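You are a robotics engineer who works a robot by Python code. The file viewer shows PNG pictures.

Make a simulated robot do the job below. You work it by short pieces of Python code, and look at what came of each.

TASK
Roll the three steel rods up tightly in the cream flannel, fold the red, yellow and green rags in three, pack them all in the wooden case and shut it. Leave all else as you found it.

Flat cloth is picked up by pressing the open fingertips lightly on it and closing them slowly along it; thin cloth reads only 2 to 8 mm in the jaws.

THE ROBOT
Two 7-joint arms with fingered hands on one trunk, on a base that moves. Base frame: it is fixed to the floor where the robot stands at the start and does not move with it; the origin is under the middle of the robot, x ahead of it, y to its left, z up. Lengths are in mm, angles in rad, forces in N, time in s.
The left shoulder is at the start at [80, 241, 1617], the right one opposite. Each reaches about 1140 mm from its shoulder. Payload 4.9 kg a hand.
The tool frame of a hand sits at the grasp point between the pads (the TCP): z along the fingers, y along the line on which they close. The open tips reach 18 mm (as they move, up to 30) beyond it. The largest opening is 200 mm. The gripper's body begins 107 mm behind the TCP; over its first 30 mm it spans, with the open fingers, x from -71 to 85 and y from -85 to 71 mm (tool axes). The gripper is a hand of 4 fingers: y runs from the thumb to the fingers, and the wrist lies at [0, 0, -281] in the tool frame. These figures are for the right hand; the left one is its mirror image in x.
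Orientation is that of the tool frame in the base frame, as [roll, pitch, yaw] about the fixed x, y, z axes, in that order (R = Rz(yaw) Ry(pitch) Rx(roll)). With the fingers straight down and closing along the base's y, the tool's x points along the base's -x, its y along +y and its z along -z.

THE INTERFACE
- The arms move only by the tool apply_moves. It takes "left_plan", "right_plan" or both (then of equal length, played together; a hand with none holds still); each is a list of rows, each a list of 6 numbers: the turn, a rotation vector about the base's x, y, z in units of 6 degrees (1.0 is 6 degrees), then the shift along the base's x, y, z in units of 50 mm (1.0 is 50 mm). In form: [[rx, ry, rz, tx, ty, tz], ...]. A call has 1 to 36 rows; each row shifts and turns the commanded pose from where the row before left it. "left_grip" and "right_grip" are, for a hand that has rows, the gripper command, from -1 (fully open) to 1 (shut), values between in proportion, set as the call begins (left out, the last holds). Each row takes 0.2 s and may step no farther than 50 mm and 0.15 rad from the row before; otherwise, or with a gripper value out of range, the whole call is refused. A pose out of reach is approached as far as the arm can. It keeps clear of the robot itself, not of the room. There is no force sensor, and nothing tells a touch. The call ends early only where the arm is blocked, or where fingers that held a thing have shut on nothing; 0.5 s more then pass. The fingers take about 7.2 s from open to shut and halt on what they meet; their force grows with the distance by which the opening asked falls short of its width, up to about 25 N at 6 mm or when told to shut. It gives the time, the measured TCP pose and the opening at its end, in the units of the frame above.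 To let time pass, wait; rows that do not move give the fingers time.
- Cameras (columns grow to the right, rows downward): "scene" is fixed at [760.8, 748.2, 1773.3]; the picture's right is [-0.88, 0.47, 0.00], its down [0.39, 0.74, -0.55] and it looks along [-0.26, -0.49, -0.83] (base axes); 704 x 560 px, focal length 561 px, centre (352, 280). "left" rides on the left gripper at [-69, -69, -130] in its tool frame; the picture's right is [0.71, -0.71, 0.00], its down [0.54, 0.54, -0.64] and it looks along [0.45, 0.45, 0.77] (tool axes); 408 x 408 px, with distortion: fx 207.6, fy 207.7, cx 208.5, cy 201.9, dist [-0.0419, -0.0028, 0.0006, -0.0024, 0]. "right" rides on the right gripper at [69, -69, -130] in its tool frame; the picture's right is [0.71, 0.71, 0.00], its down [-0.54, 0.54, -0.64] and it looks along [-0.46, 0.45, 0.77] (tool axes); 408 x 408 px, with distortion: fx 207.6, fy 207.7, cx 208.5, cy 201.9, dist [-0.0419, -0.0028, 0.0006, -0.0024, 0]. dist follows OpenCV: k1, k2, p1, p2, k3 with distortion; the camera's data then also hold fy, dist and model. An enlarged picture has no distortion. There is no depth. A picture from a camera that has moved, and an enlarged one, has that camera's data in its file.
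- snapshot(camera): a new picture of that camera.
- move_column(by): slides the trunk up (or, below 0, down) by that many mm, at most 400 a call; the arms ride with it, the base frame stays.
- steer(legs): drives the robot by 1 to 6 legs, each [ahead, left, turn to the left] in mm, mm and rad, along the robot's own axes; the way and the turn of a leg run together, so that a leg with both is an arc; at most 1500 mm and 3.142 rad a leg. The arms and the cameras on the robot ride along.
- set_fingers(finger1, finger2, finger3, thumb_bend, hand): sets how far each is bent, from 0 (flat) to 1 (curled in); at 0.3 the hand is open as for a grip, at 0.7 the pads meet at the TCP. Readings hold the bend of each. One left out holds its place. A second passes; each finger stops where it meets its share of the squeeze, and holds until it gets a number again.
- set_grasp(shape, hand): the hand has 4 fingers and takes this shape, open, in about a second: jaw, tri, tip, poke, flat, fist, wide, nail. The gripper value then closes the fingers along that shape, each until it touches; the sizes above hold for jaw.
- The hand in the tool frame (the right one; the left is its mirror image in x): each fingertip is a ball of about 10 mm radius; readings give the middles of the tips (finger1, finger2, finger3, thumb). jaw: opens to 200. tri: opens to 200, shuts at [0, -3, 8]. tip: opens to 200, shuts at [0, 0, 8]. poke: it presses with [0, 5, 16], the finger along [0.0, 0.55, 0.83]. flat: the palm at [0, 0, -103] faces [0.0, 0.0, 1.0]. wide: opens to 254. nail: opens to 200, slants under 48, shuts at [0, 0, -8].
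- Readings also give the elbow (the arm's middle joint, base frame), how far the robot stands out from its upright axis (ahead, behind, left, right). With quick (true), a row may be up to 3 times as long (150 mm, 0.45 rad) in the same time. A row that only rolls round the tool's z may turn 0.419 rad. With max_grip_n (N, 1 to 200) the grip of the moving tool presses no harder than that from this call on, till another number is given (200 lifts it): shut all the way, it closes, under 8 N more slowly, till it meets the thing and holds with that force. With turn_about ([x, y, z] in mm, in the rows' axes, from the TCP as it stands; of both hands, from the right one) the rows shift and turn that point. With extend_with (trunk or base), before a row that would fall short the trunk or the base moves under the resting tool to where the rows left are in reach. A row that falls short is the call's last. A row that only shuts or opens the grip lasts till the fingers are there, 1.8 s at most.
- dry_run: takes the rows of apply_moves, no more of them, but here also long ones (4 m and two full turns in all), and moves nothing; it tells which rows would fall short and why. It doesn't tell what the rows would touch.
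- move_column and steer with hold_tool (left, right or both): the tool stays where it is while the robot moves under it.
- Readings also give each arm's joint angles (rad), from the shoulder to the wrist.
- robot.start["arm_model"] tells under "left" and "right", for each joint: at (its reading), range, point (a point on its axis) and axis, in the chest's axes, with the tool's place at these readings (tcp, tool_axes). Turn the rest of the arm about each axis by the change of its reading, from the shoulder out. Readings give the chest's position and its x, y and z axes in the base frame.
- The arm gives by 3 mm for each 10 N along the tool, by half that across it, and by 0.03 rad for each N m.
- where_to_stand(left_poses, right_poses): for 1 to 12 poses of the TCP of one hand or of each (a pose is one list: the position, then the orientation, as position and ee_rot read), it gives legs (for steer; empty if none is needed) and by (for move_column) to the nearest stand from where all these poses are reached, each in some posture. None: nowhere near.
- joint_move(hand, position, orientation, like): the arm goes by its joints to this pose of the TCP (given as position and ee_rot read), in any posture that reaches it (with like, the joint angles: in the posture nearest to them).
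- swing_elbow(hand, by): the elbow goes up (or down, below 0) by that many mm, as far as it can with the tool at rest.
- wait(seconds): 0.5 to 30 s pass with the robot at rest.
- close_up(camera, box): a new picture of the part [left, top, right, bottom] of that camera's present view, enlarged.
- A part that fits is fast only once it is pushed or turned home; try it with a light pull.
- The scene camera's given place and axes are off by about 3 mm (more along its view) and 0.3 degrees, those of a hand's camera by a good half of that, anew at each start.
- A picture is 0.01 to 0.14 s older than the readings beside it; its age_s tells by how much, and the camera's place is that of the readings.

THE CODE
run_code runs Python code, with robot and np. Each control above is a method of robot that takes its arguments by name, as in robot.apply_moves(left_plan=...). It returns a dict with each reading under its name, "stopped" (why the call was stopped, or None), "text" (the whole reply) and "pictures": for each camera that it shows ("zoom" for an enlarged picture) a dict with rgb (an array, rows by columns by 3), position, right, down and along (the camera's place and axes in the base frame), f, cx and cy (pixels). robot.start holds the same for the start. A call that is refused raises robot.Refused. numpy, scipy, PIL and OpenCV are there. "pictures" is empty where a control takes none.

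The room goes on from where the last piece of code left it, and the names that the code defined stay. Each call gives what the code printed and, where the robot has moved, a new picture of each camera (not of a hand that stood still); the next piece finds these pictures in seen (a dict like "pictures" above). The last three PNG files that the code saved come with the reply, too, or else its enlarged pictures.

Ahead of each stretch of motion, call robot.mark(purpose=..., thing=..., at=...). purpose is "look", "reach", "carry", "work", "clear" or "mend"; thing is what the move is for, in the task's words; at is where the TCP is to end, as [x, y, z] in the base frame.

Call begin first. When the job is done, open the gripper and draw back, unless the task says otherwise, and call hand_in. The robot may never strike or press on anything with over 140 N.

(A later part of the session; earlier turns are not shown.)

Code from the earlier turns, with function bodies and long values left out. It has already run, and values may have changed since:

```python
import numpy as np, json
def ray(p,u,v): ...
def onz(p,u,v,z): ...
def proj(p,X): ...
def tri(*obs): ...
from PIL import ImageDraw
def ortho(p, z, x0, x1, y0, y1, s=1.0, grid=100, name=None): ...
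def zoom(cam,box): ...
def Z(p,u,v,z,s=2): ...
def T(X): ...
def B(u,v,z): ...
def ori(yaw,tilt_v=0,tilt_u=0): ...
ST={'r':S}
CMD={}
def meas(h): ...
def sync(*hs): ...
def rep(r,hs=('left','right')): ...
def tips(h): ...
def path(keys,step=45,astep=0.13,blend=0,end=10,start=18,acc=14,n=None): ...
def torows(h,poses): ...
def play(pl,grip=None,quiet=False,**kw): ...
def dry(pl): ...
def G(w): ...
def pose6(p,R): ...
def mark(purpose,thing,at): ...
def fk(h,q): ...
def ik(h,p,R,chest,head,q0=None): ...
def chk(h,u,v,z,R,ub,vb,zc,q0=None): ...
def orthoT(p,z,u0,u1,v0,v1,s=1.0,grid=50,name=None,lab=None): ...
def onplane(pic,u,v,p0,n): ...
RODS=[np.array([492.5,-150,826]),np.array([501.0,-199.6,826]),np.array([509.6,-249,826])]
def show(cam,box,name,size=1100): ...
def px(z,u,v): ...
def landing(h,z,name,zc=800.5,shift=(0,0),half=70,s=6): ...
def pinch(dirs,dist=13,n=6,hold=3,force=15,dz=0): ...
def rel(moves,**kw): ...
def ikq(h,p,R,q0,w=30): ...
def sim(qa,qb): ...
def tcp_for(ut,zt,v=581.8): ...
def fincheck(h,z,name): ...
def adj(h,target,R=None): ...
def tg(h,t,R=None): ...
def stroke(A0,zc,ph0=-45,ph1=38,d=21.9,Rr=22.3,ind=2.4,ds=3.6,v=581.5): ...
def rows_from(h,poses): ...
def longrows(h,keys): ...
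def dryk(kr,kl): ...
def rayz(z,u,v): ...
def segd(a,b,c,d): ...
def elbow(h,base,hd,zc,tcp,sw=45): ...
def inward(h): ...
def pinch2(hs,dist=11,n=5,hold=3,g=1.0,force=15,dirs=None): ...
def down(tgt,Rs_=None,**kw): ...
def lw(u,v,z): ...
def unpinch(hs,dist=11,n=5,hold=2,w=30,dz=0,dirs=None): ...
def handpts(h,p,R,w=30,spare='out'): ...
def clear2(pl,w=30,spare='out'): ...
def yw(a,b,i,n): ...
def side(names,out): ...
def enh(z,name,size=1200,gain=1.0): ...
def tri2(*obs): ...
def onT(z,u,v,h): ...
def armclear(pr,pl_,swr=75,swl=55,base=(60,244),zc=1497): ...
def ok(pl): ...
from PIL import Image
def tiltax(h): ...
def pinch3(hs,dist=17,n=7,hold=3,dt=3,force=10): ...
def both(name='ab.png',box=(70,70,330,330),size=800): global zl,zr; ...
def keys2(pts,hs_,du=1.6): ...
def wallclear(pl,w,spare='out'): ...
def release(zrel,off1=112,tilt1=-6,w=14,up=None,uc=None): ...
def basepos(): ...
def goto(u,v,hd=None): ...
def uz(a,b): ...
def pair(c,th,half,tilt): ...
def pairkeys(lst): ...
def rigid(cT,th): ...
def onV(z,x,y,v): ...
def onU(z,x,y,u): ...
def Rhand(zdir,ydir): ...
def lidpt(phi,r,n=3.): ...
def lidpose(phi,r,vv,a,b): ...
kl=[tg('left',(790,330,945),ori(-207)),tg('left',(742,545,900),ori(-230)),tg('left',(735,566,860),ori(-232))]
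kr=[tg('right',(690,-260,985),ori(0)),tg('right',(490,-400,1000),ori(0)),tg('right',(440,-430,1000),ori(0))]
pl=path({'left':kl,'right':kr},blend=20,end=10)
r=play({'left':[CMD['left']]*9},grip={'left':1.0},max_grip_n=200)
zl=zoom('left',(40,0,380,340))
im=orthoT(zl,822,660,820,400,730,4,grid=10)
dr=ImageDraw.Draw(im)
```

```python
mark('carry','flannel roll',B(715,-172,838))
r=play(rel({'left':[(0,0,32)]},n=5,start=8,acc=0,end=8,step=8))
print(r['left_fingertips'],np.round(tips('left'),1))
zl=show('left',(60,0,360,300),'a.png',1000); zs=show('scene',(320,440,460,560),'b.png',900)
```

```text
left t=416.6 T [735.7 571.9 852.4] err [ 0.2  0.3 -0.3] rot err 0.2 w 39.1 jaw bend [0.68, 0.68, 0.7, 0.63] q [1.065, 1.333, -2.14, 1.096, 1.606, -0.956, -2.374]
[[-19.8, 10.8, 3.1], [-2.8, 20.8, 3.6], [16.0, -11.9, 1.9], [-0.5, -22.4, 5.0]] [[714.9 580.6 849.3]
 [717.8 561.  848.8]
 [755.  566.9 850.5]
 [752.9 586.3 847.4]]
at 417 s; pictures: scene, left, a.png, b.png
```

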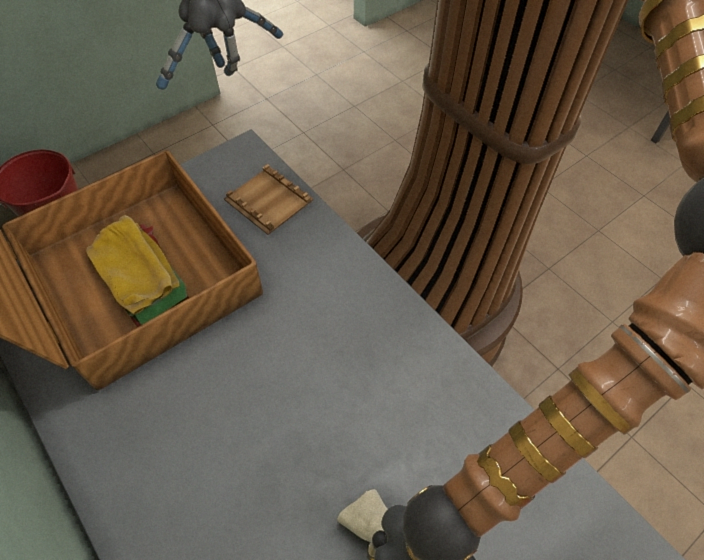

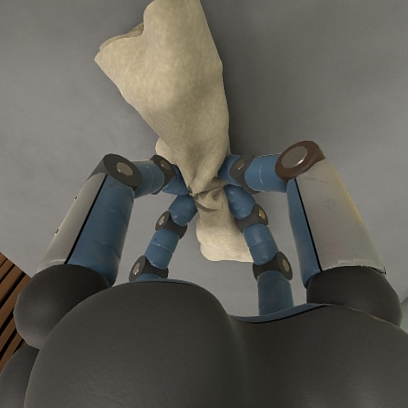

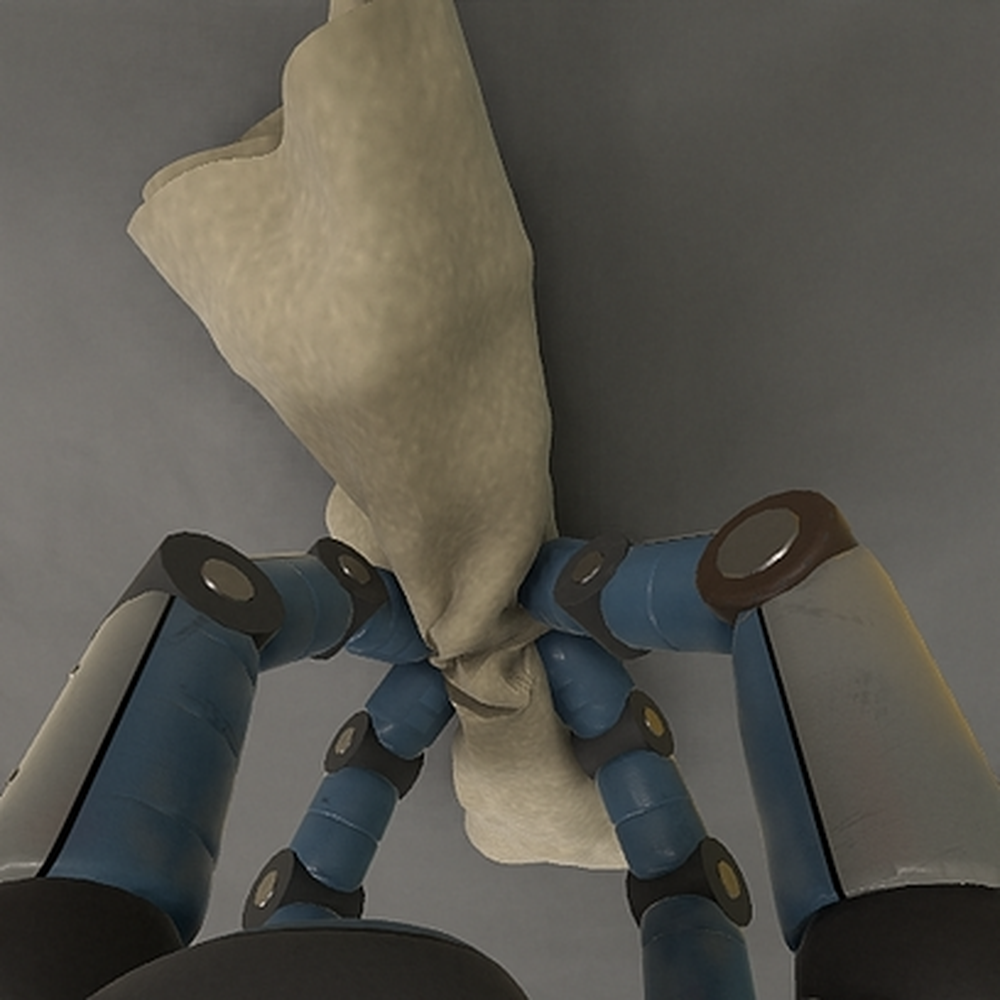

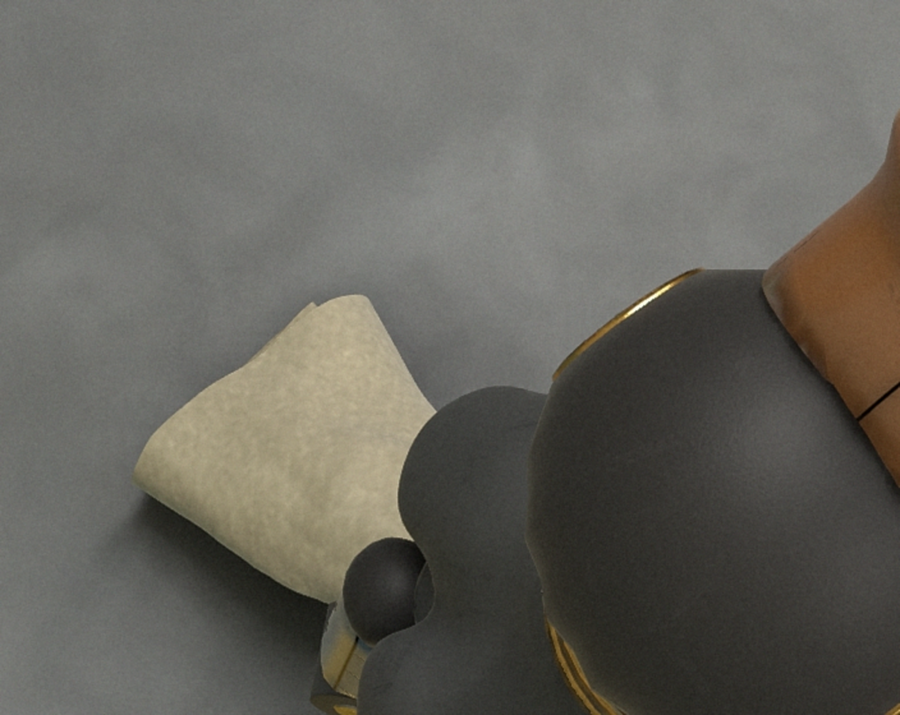

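```python
z2=show('left',(180,200,270,280),'a.png',1000)
zk=show('scene',(215,155,320,240),'b.png',1000); orthoT(zk,815,420,590,-290,-110,5,grid=10,name='b.png')
z1=show('left',(80,0,260,180),'c.png',1000)
print(tri2((zs,136,472),(zl,640,866)),tri2((zs,362,297),(zl,470,848)))
```

```text
(array([786. , 453.9, 841.1]), [4.3, 4.3]) (array([715.1, 455.4, 830.3]), [1.0, 1.0])
at 422 s; pictures: a.png, b.png, c.png
```

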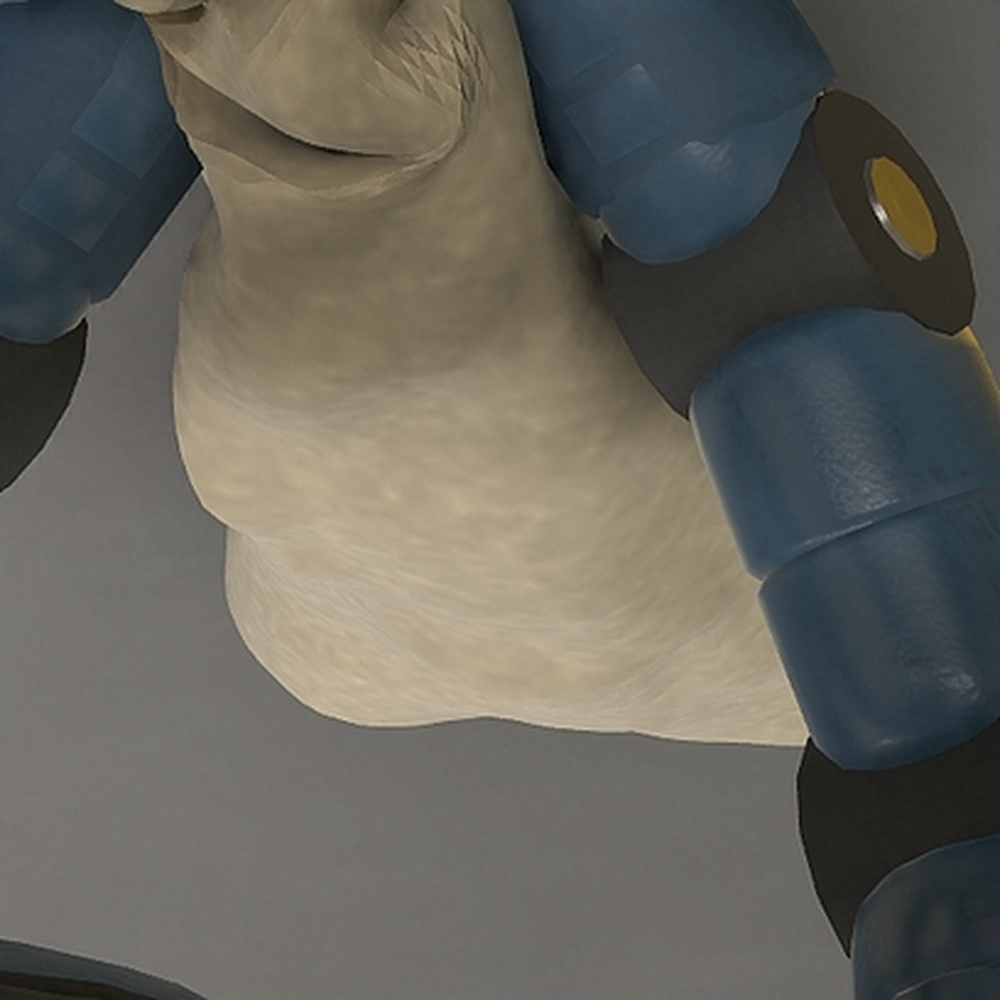

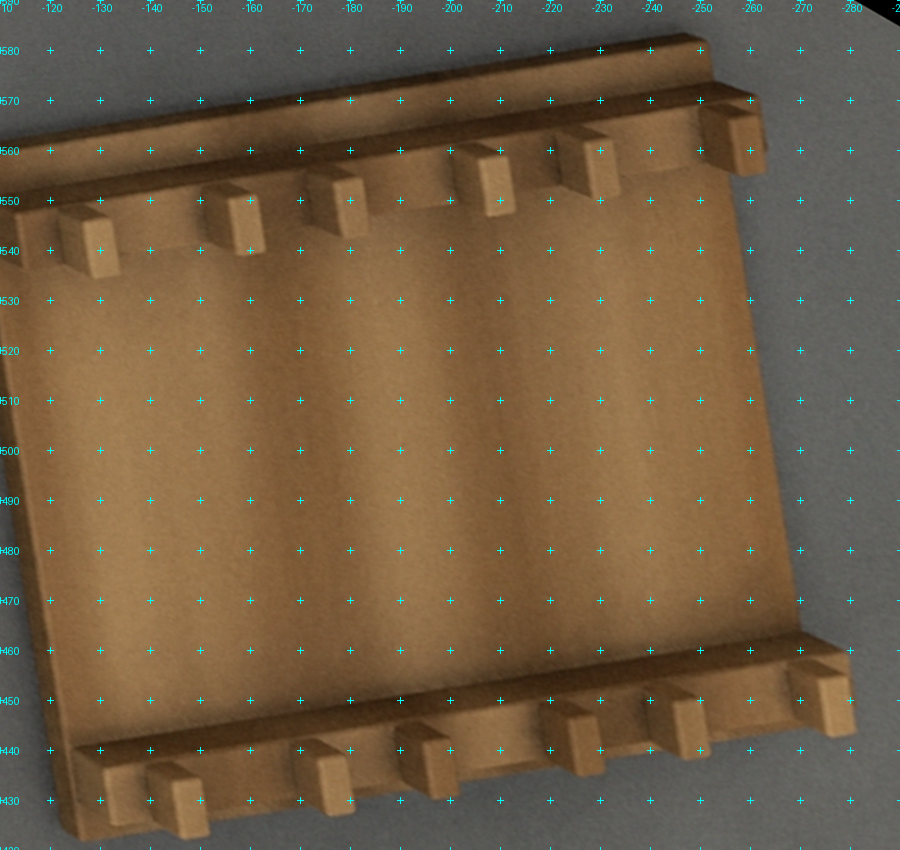

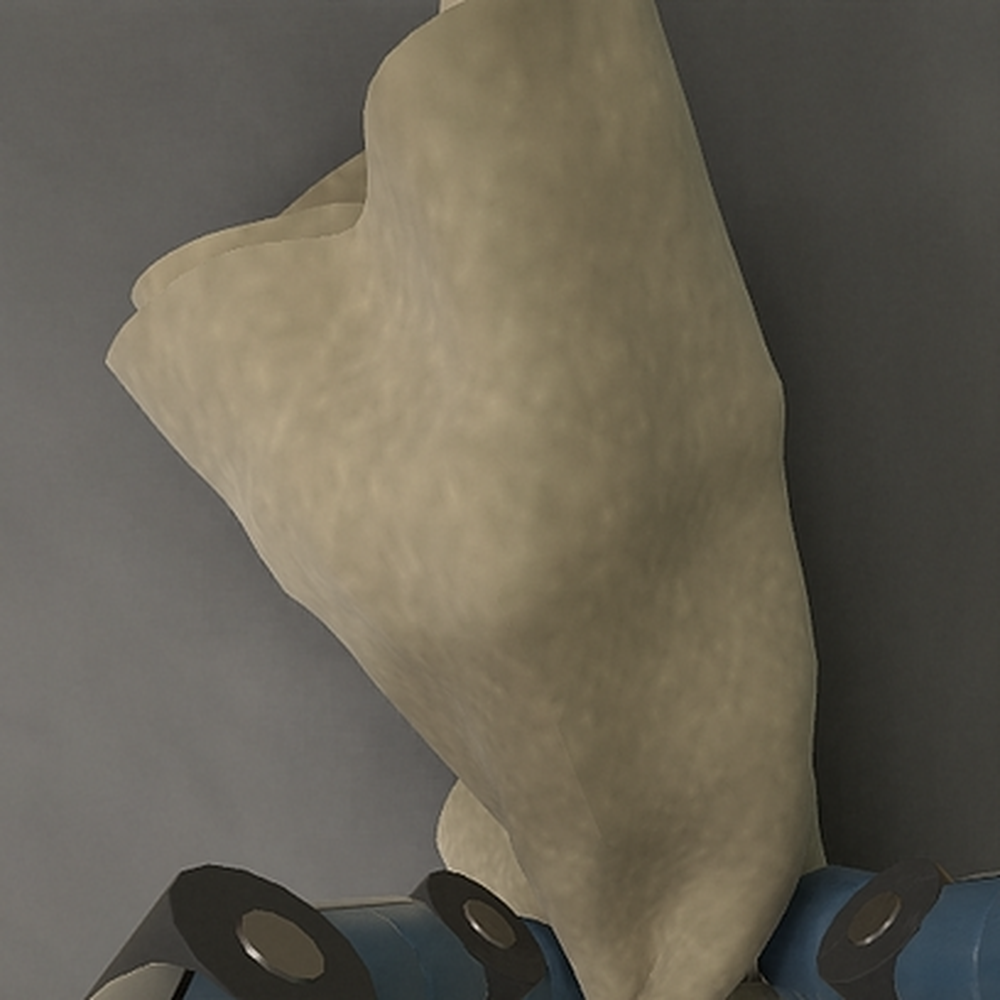

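```python
PR=robot.snapshot(camera='right')['pictures']['right']
print(proj(PR,np.array([B(735,450,820),B(735,570,820),B(735,680,820)])))
show('right',(330,290,408,400),'a.png',700)
zl=show('left',(60,0,360,300),'b.png',1000); zs=show('scene',(320,470,410,560),'c.png',900)
```

```text
[[307.5 326.3]
 [319.9 332.9]
 [329.8 338.1]]
at 424 s; pictures: a.png, b.png, c.png
```

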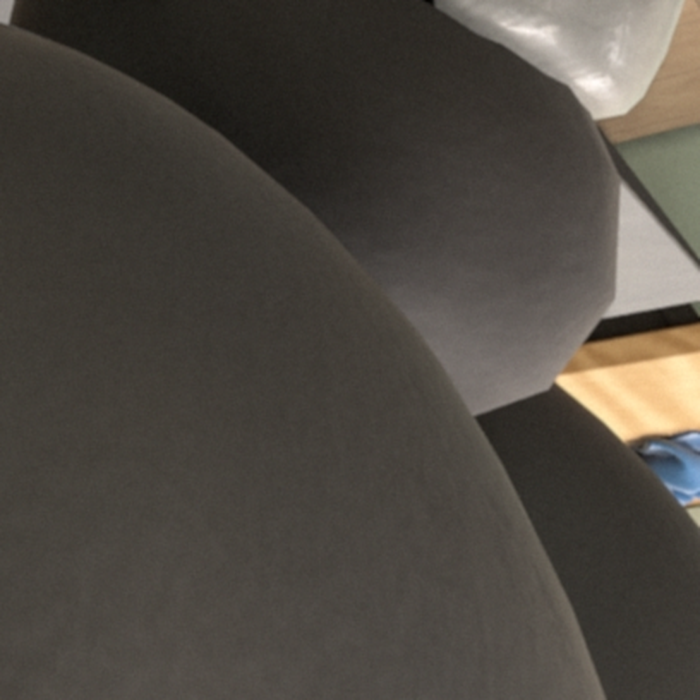

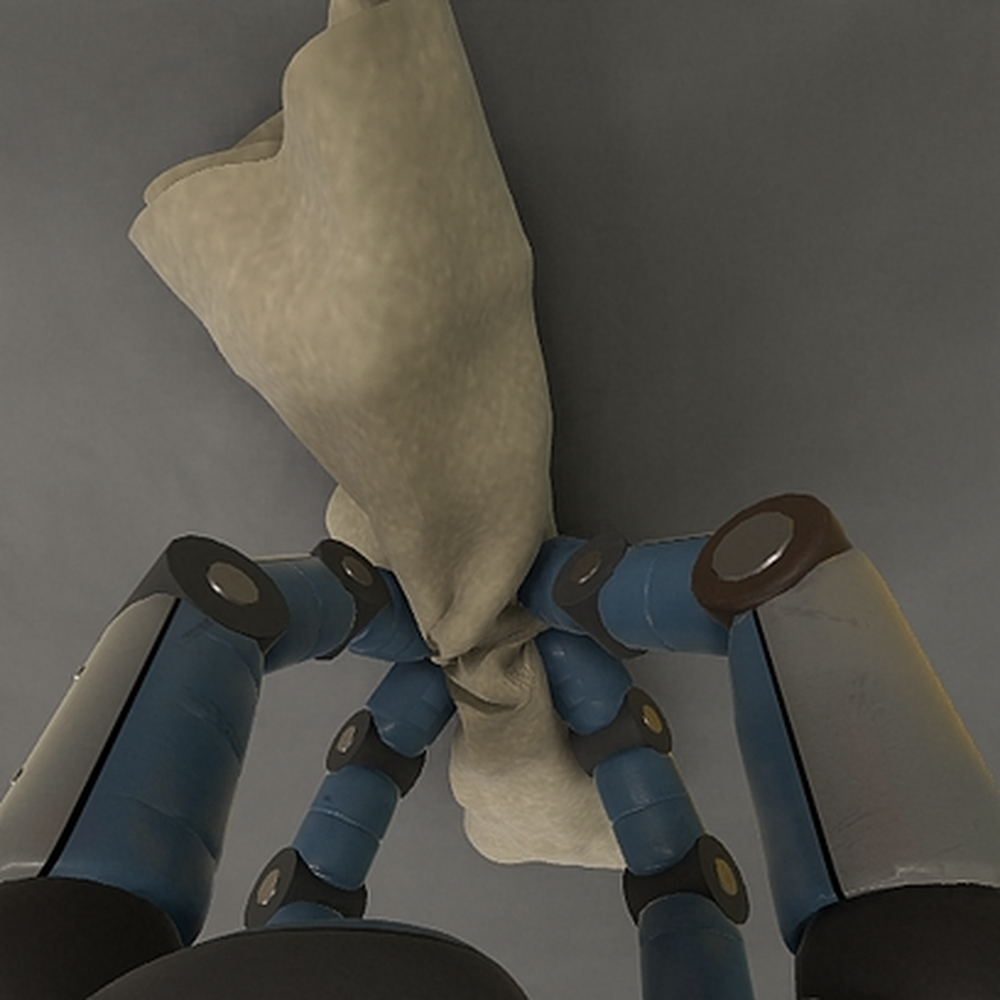

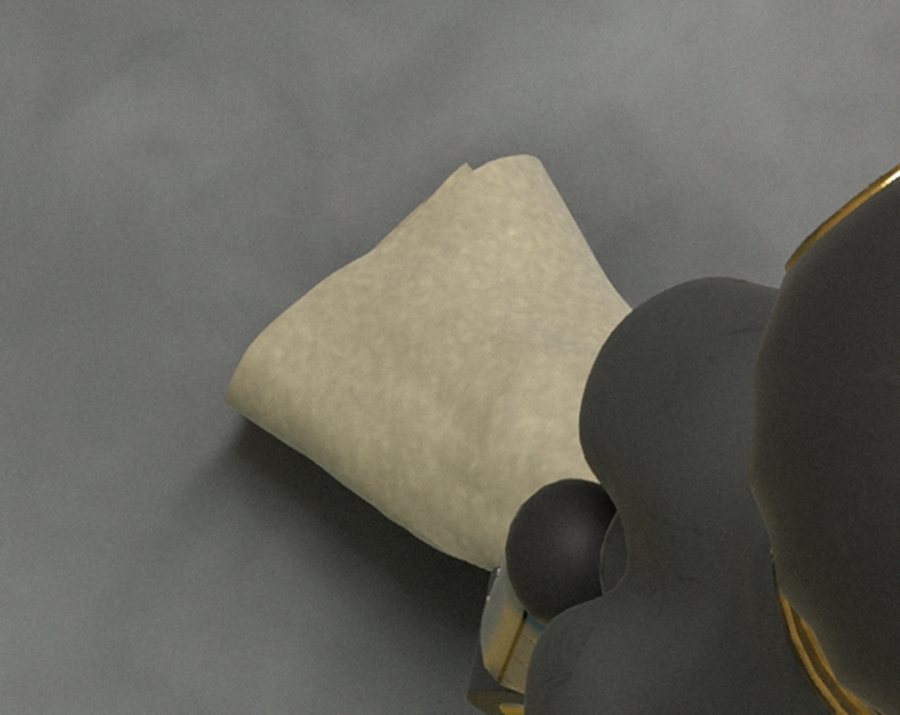

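```python
r=play(rel({'left':[(0,0,22)]},n=3,start=8,acc=0,end=8,step=8))
print(r['left_fingertips'],np.round(tips('left'),1))
zl=show('left',(60,0,360,300),'a.png',1000); zs=show('scene',(320,470,410,560),'b.png',900)
```

```text
left t=425.2 T [735.6 572.1 874.6] err [ 0.1  0.5 -0.1] rot err 0.2 w 33.0 jaw bend [0.68, 0.68, 0.7, 0.63] q [1.079, 1.377, -2.147, 1.148, 1.62, -0.965, -2.351]
[[-19.0, 11.4, 4.0], [-0.8, 18.7, 4.3], [16.4, -11.4, 2.9], [0.2, -22.3, 6.2]] [[714.8 579.8 870.6]
 [720.5 561.  870.3]
 [754.7 566.5 871.7]
 [753.1 585.9 868.4]]
at 426 s; pictures: scene, left, a.png, b.png
```

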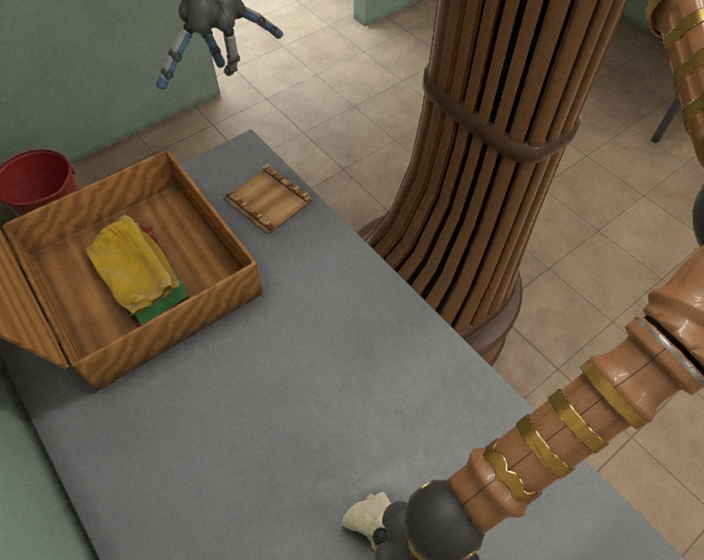

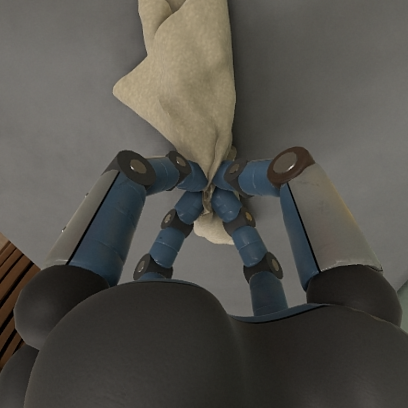

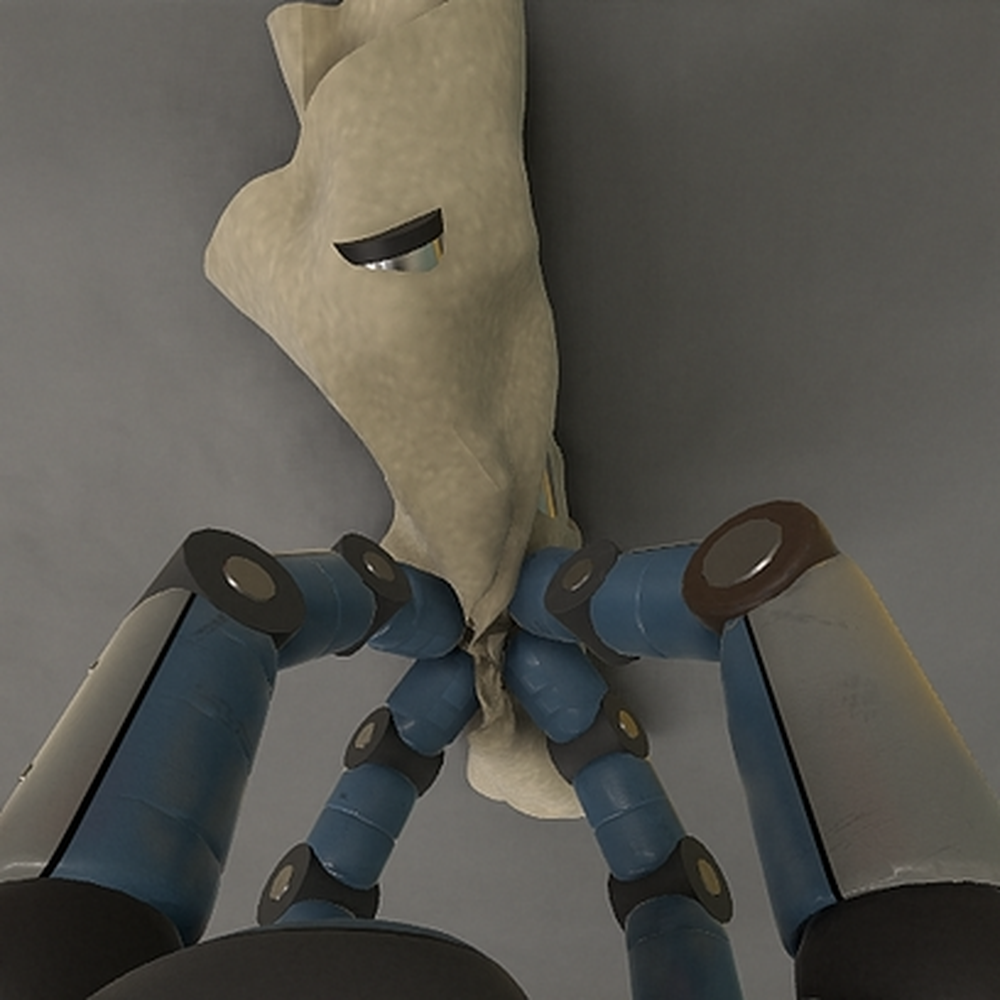

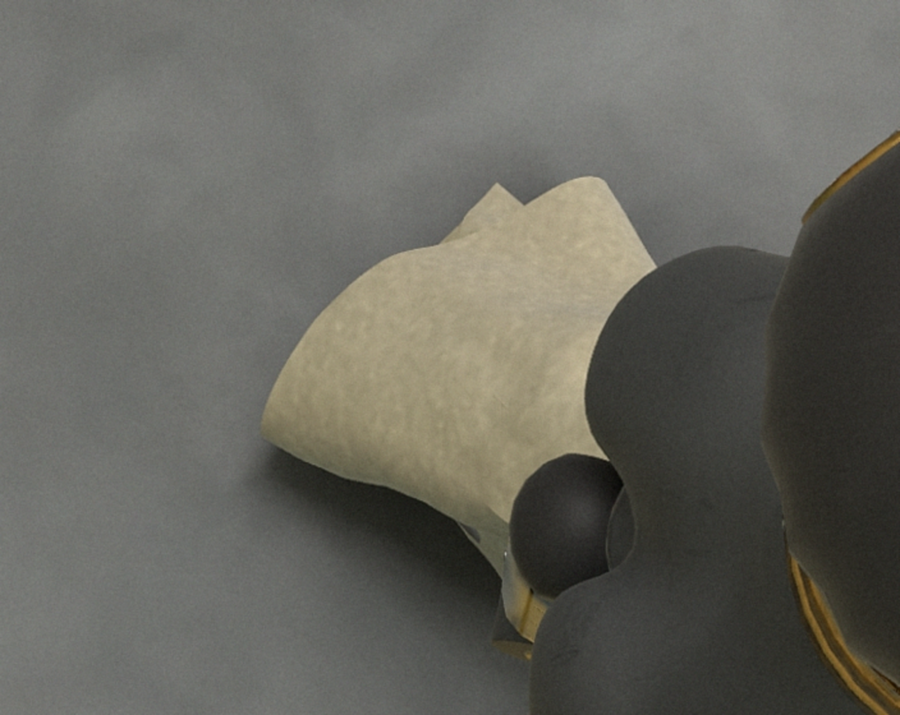

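```python
mark('mend','flannel roll',B(735,572,856))
r=play(rel({'left':[(0,0,-18)]},n=2))
r=play({'left':[CMD['left']]*6},grip={'left':G(70)})
print(r['left_fingertips'],np.round(tips('left'),1))
zl=show('left',(60,0,360,300),'a.png',1000); zs=show('scene',(320,470,410,560),'b.png',900)
```

```text
left t=426.8 T [735.2 572.3 856.2] err [-0.3  0.7 -0.5] rot err 0.2 w 23.2 jaw bend [0.71, 0.7, 0.71, 0.66] q [1.066, 1.342, -2.143, 1.105, 1.611, -0.956, -2.372]
left t=428.9 T [735.4 571.9 856.4] err [-0.1  0.3 -0.3] rot err 0.2 w 71.4 jaw bend [0.56, 0.56, 0.56, 0.56] q [1.066, 1.342, -2.143, 1.105, 1.611, -0.956, -2.37]
[[-44.5, -0.3, 7.7], [0.3, 44.0, 8.5], [45.2, -0.4, 7.6], [0.0, -45.4, 8.4]] [[707.8 606.8 848.7]
 [701.3 544.2 847.8]
 [764.1 536.9 848.8]
 [770.9 600.4 848.1]]
at 429 s; pictures: scene, left, a.png, b.png
```

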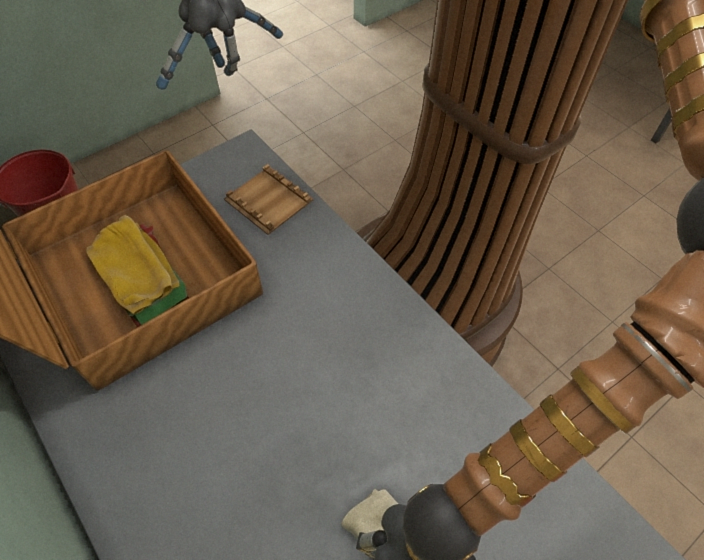

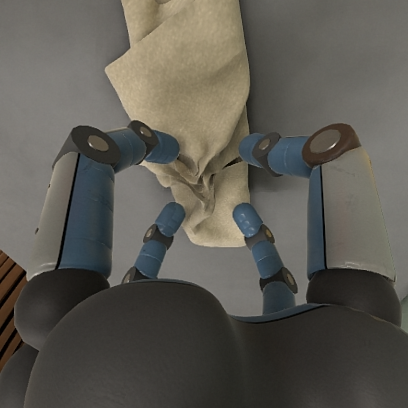

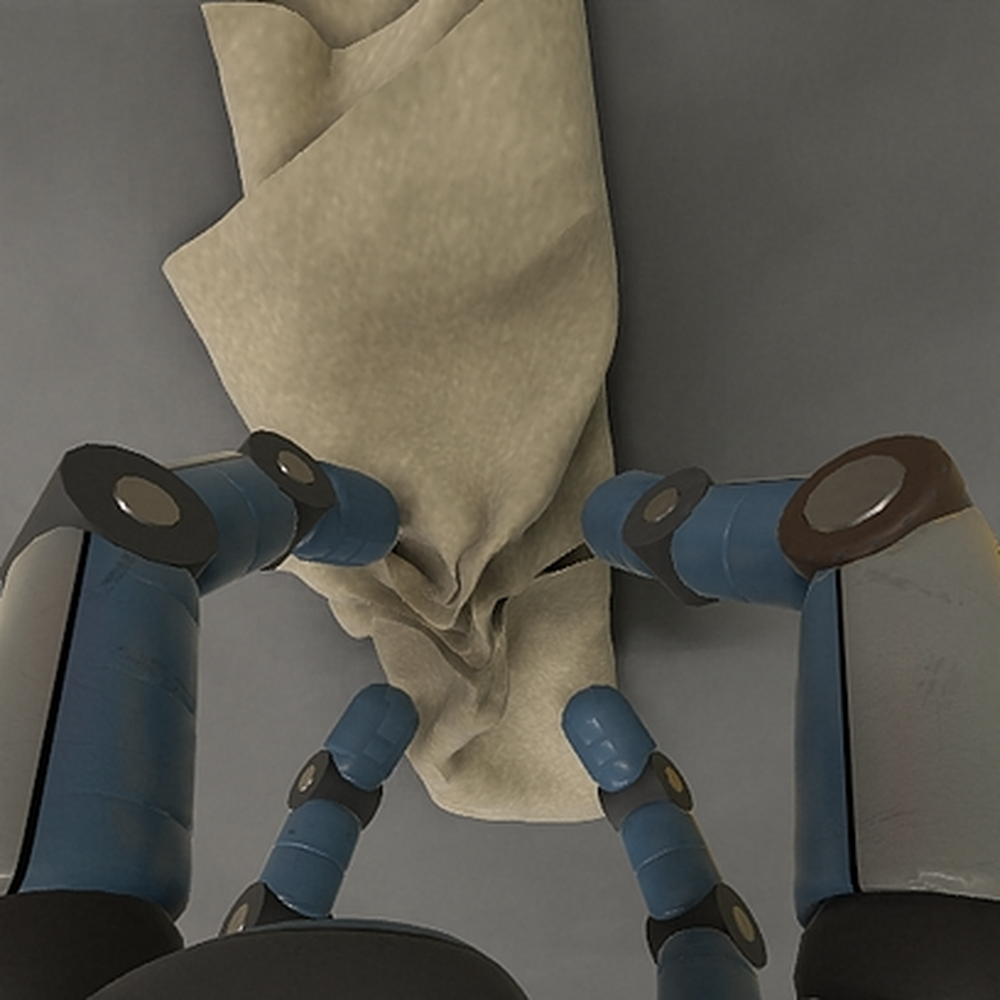

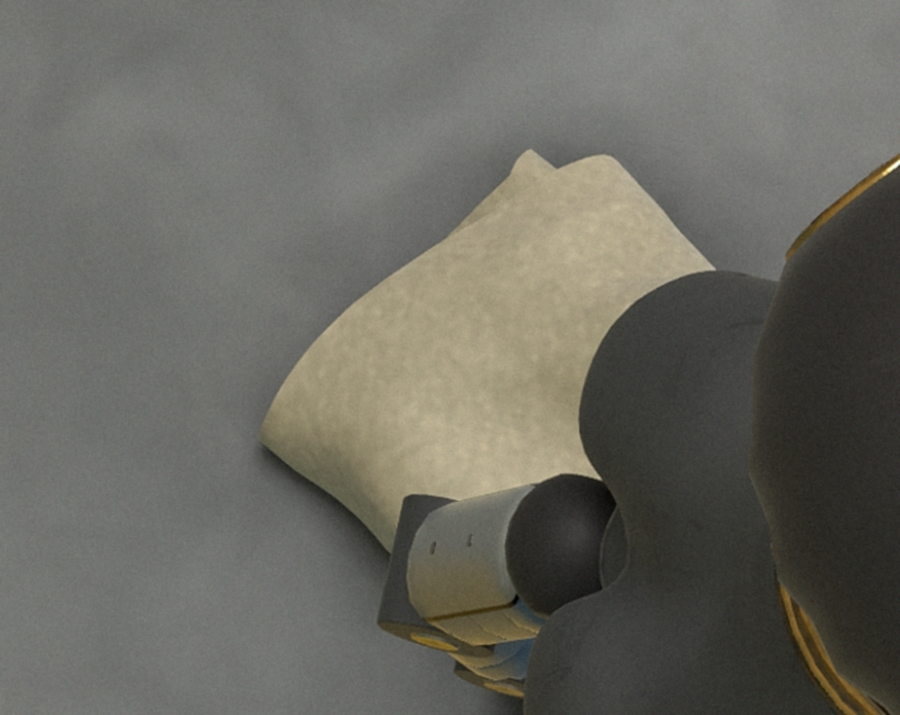

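```python
mark('look','flannel roll',B(735,640,950))
r=play(path({'left':[tg('left',(735,580,890),ori(-229)),tg('left',(735,640,950),ori(-225))]},blend=10),grip={'left':G(160)})
zl=show('left',(80,0,330,250),'a.png',1100); zs=show('scene',(310,450,450,560),'b.png',900)
orthoT(zl,818,650,820,400,740,4,grid=10,name='c.png')
```

```text
left t=430.4 T [734.8 640.9 949.3] err [ 0.2  0.9 -0.1] rot err 0.3 w 157.8 jaw bend [0.38, 0.38, 0.38, 0.39] q [1.136, 1.463, -2.091, 1.112, 1.716, -1.056, -2.388]
at 430 s; pictures: scene, left, a.png, b.png, c.png
```

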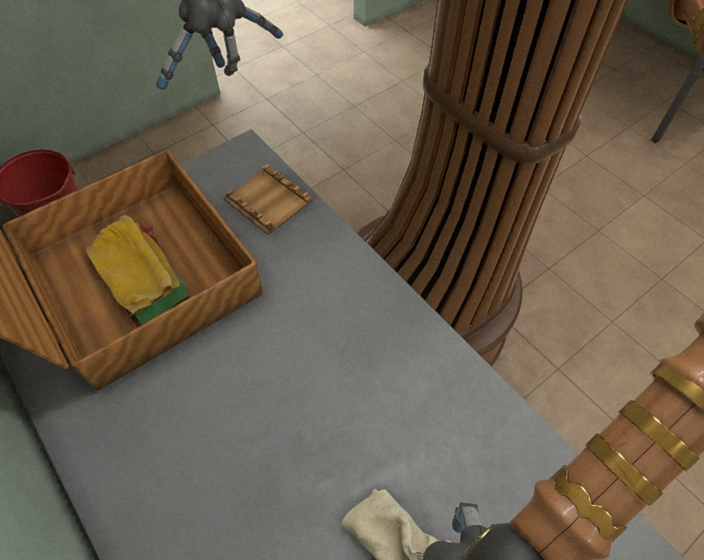

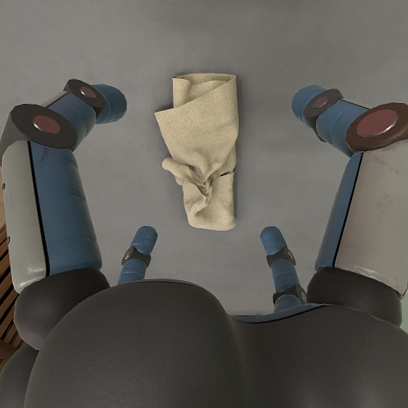

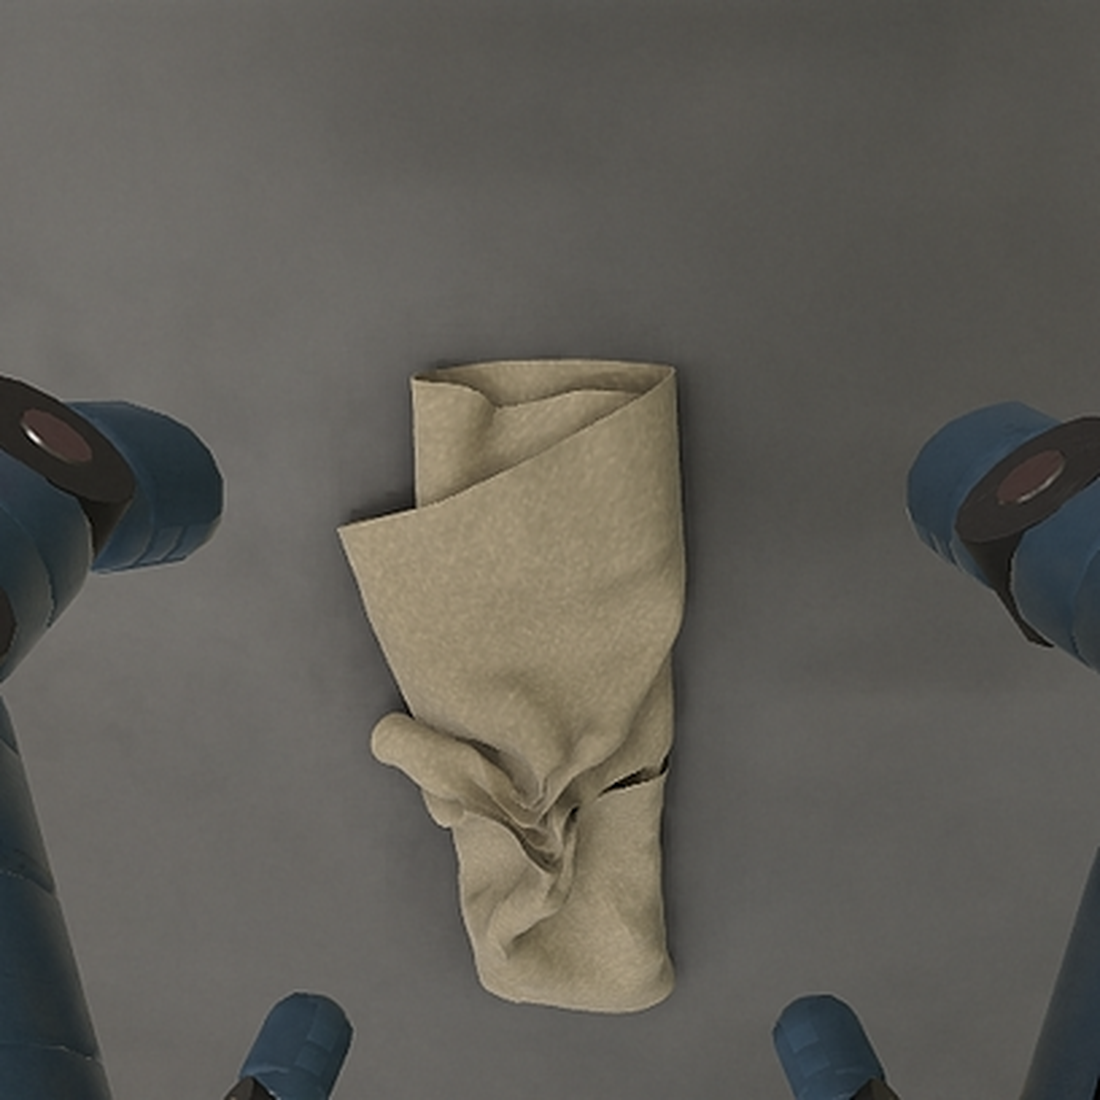

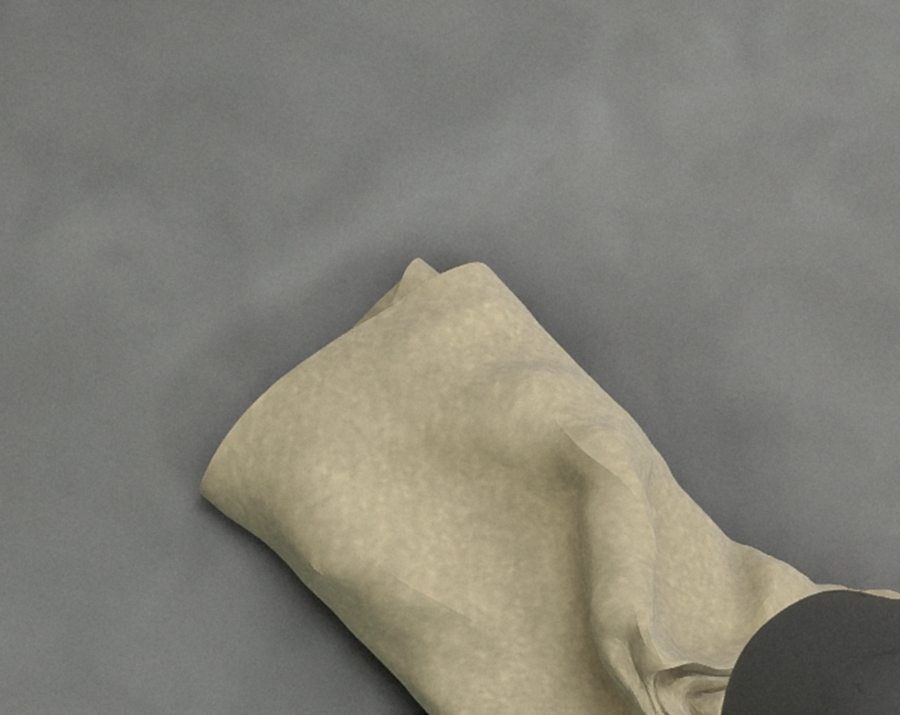

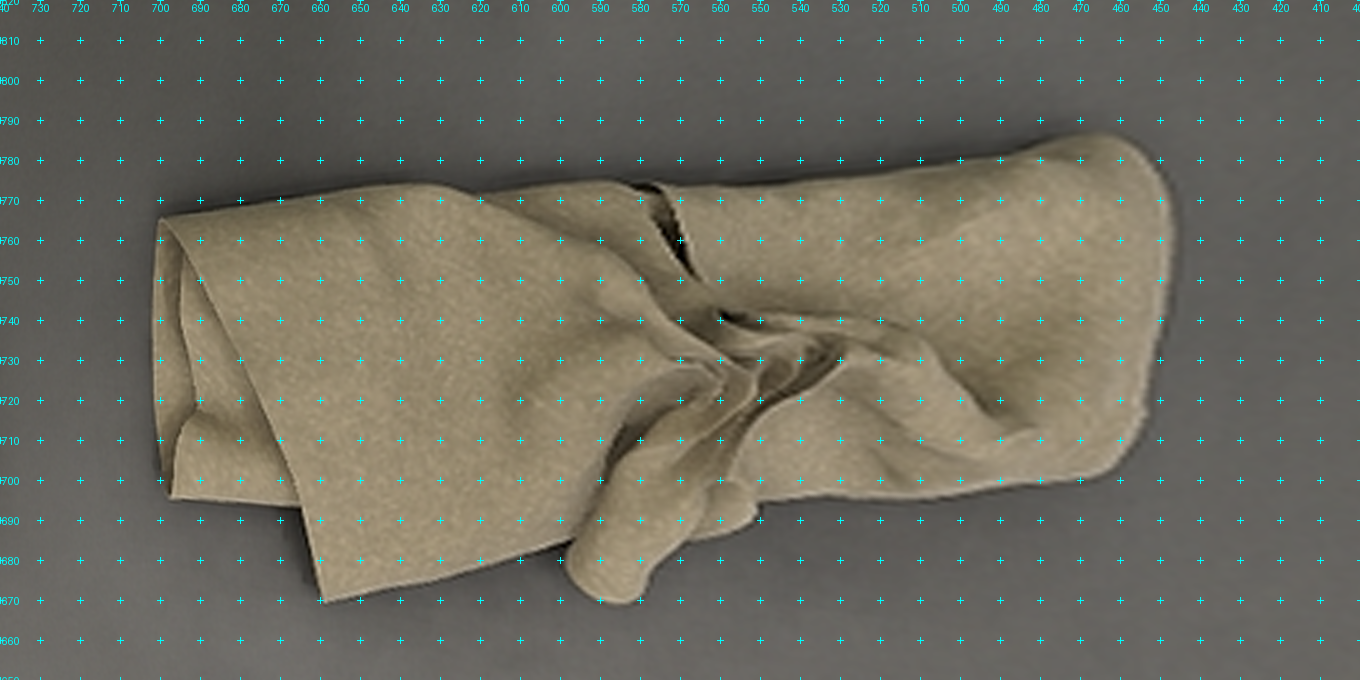

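```python
import os,glob
fs=sorted(glob.glob('*.png'),key=os.path.getmtime); print(len(fs),fs)
print(os.getcwd())
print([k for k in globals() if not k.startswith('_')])
```

```text
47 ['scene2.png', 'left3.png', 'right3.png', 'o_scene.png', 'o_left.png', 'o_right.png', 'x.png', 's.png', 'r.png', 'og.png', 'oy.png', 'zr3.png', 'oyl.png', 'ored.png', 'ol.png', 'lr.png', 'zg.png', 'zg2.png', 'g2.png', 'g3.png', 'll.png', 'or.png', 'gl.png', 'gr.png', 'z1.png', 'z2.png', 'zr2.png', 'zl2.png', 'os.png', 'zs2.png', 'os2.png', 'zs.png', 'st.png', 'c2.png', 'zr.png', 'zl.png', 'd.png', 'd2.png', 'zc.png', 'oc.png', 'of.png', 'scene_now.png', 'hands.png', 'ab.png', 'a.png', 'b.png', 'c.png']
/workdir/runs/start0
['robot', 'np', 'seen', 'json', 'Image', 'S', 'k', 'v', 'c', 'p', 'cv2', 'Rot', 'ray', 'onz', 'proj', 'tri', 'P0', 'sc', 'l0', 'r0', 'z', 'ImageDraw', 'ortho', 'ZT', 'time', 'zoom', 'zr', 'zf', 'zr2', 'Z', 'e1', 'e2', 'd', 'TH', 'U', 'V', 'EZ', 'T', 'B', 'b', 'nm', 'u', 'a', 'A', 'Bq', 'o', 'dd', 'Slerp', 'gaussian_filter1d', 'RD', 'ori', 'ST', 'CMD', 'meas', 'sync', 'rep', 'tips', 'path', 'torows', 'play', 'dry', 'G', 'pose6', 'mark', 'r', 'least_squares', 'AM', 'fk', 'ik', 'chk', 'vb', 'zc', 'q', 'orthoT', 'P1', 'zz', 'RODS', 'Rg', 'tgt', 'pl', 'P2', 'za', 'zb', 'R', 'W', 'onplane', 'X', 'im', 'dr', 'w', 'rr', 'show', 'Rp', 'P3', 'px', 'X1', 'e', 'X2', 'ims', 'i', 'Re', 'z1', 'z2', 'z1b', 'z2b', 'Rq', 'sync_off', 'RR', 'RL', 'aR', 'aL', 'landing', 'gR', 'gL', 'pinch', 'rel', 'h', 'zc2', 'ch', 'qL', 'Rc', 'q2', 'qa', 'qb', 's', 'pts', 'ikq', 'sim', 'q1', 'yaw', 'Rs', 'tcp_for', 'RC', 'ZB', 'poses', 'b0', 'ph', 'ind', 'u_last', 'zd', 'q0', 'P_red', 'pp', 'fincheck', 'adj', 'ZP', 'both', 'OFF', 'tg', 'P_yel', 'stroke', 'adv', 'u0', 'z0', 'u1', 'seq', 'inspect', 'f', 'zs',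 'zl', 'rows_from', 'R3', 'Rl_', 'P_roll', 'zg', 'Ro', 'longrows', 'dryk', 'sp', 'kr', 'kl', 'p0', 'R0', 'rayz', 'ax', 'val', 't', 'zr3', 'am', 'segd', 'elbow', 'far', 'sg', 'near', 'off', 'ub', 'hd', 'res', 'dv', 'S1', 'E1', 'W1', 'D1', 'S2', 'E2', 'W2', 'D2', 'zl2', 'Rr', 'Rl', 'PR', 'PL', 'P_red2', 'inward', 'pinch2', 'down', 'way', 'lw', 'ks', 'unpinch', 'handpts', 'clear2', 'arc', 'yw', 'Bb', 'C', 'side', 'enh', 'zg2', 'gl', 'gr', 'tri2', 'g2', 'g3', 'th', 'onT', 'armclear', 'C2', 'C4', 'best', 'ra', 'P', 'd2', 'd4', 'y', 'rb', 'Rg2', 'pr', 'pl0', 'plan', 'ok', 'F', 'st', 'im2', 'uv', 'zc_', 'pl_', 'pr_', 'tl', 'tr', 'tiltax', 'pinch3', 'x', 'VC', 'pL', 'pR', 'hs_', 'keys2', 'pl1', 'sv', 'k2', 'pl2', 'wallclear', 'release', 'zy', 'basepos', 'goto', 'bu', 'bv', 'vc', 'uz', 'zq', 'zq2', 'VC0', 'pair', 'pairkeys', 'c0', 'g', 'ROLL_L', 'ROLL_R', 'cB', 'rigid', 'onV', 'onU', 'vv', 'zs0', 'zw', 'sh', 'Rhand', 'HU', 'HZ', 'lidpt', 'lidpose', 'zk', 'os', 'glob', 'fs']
at 430 s; pictures: none, as the robot has not moved
```

```python
print(RODS)
for n_ in ['P0','P1','P2','P3','P_roll','P_yel','P_red']:
    o=globals()[n_]; print(n_,type(o), list(o.keys())[:8] if hasattr(o,'keys') else '')
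Image.fromarray(robot.start['pictures']['scene']['rgb']).resize((1408,1120),Image.LANCZOS).save('a.png')
for n_ in ['z1b','z2b','za','zb','zf','zd','zz']:
    o=globals()[n_]; print(n_,type(o), np.round(T(np.array(o['position']))) if isinstance(o,dict) and 'position' in o else '')
```

```text
[array([ 492.5, -150. ,  826. ]), array([ 501. , -199.6,  826. ]), array([ 509.6, -249. ,  826. ])]
P0 <class 'dict'> ['scene', 'right', 'left']
P1 <class 'dict'> ['scene', 'right', 'left', 'rz']
P2 <class 'dict'> ['scene', 'right', 'left']
P3 <class 'dict'> ['scene', 'right', 'left']
P_roll <class 'dict'> ['position', 'right', 'down', 'along', 'f', 'cx', 'cy', 'age_s']
P_yel <class 'dict'> ['right', 'left']
P_red <class 'dict'> ['scene', 'right', 'left']
z1b <class 'dict'> [424.  70. 981.]
z2b <class 'dict'> [424.  70. 981.]
za <class 'dict'> [ 752.  -21. 1125.]
zb <class 'dict'> [ 878.  606. 1773.]
zf <class 'dict'> [ 878.  606. 1773.]
zd <class 'dict'> [ 878.  606. 1773.]
zz <class 'dict'> [ 650.  -44. 1175.]
at 430 s; pictures: a.png
```

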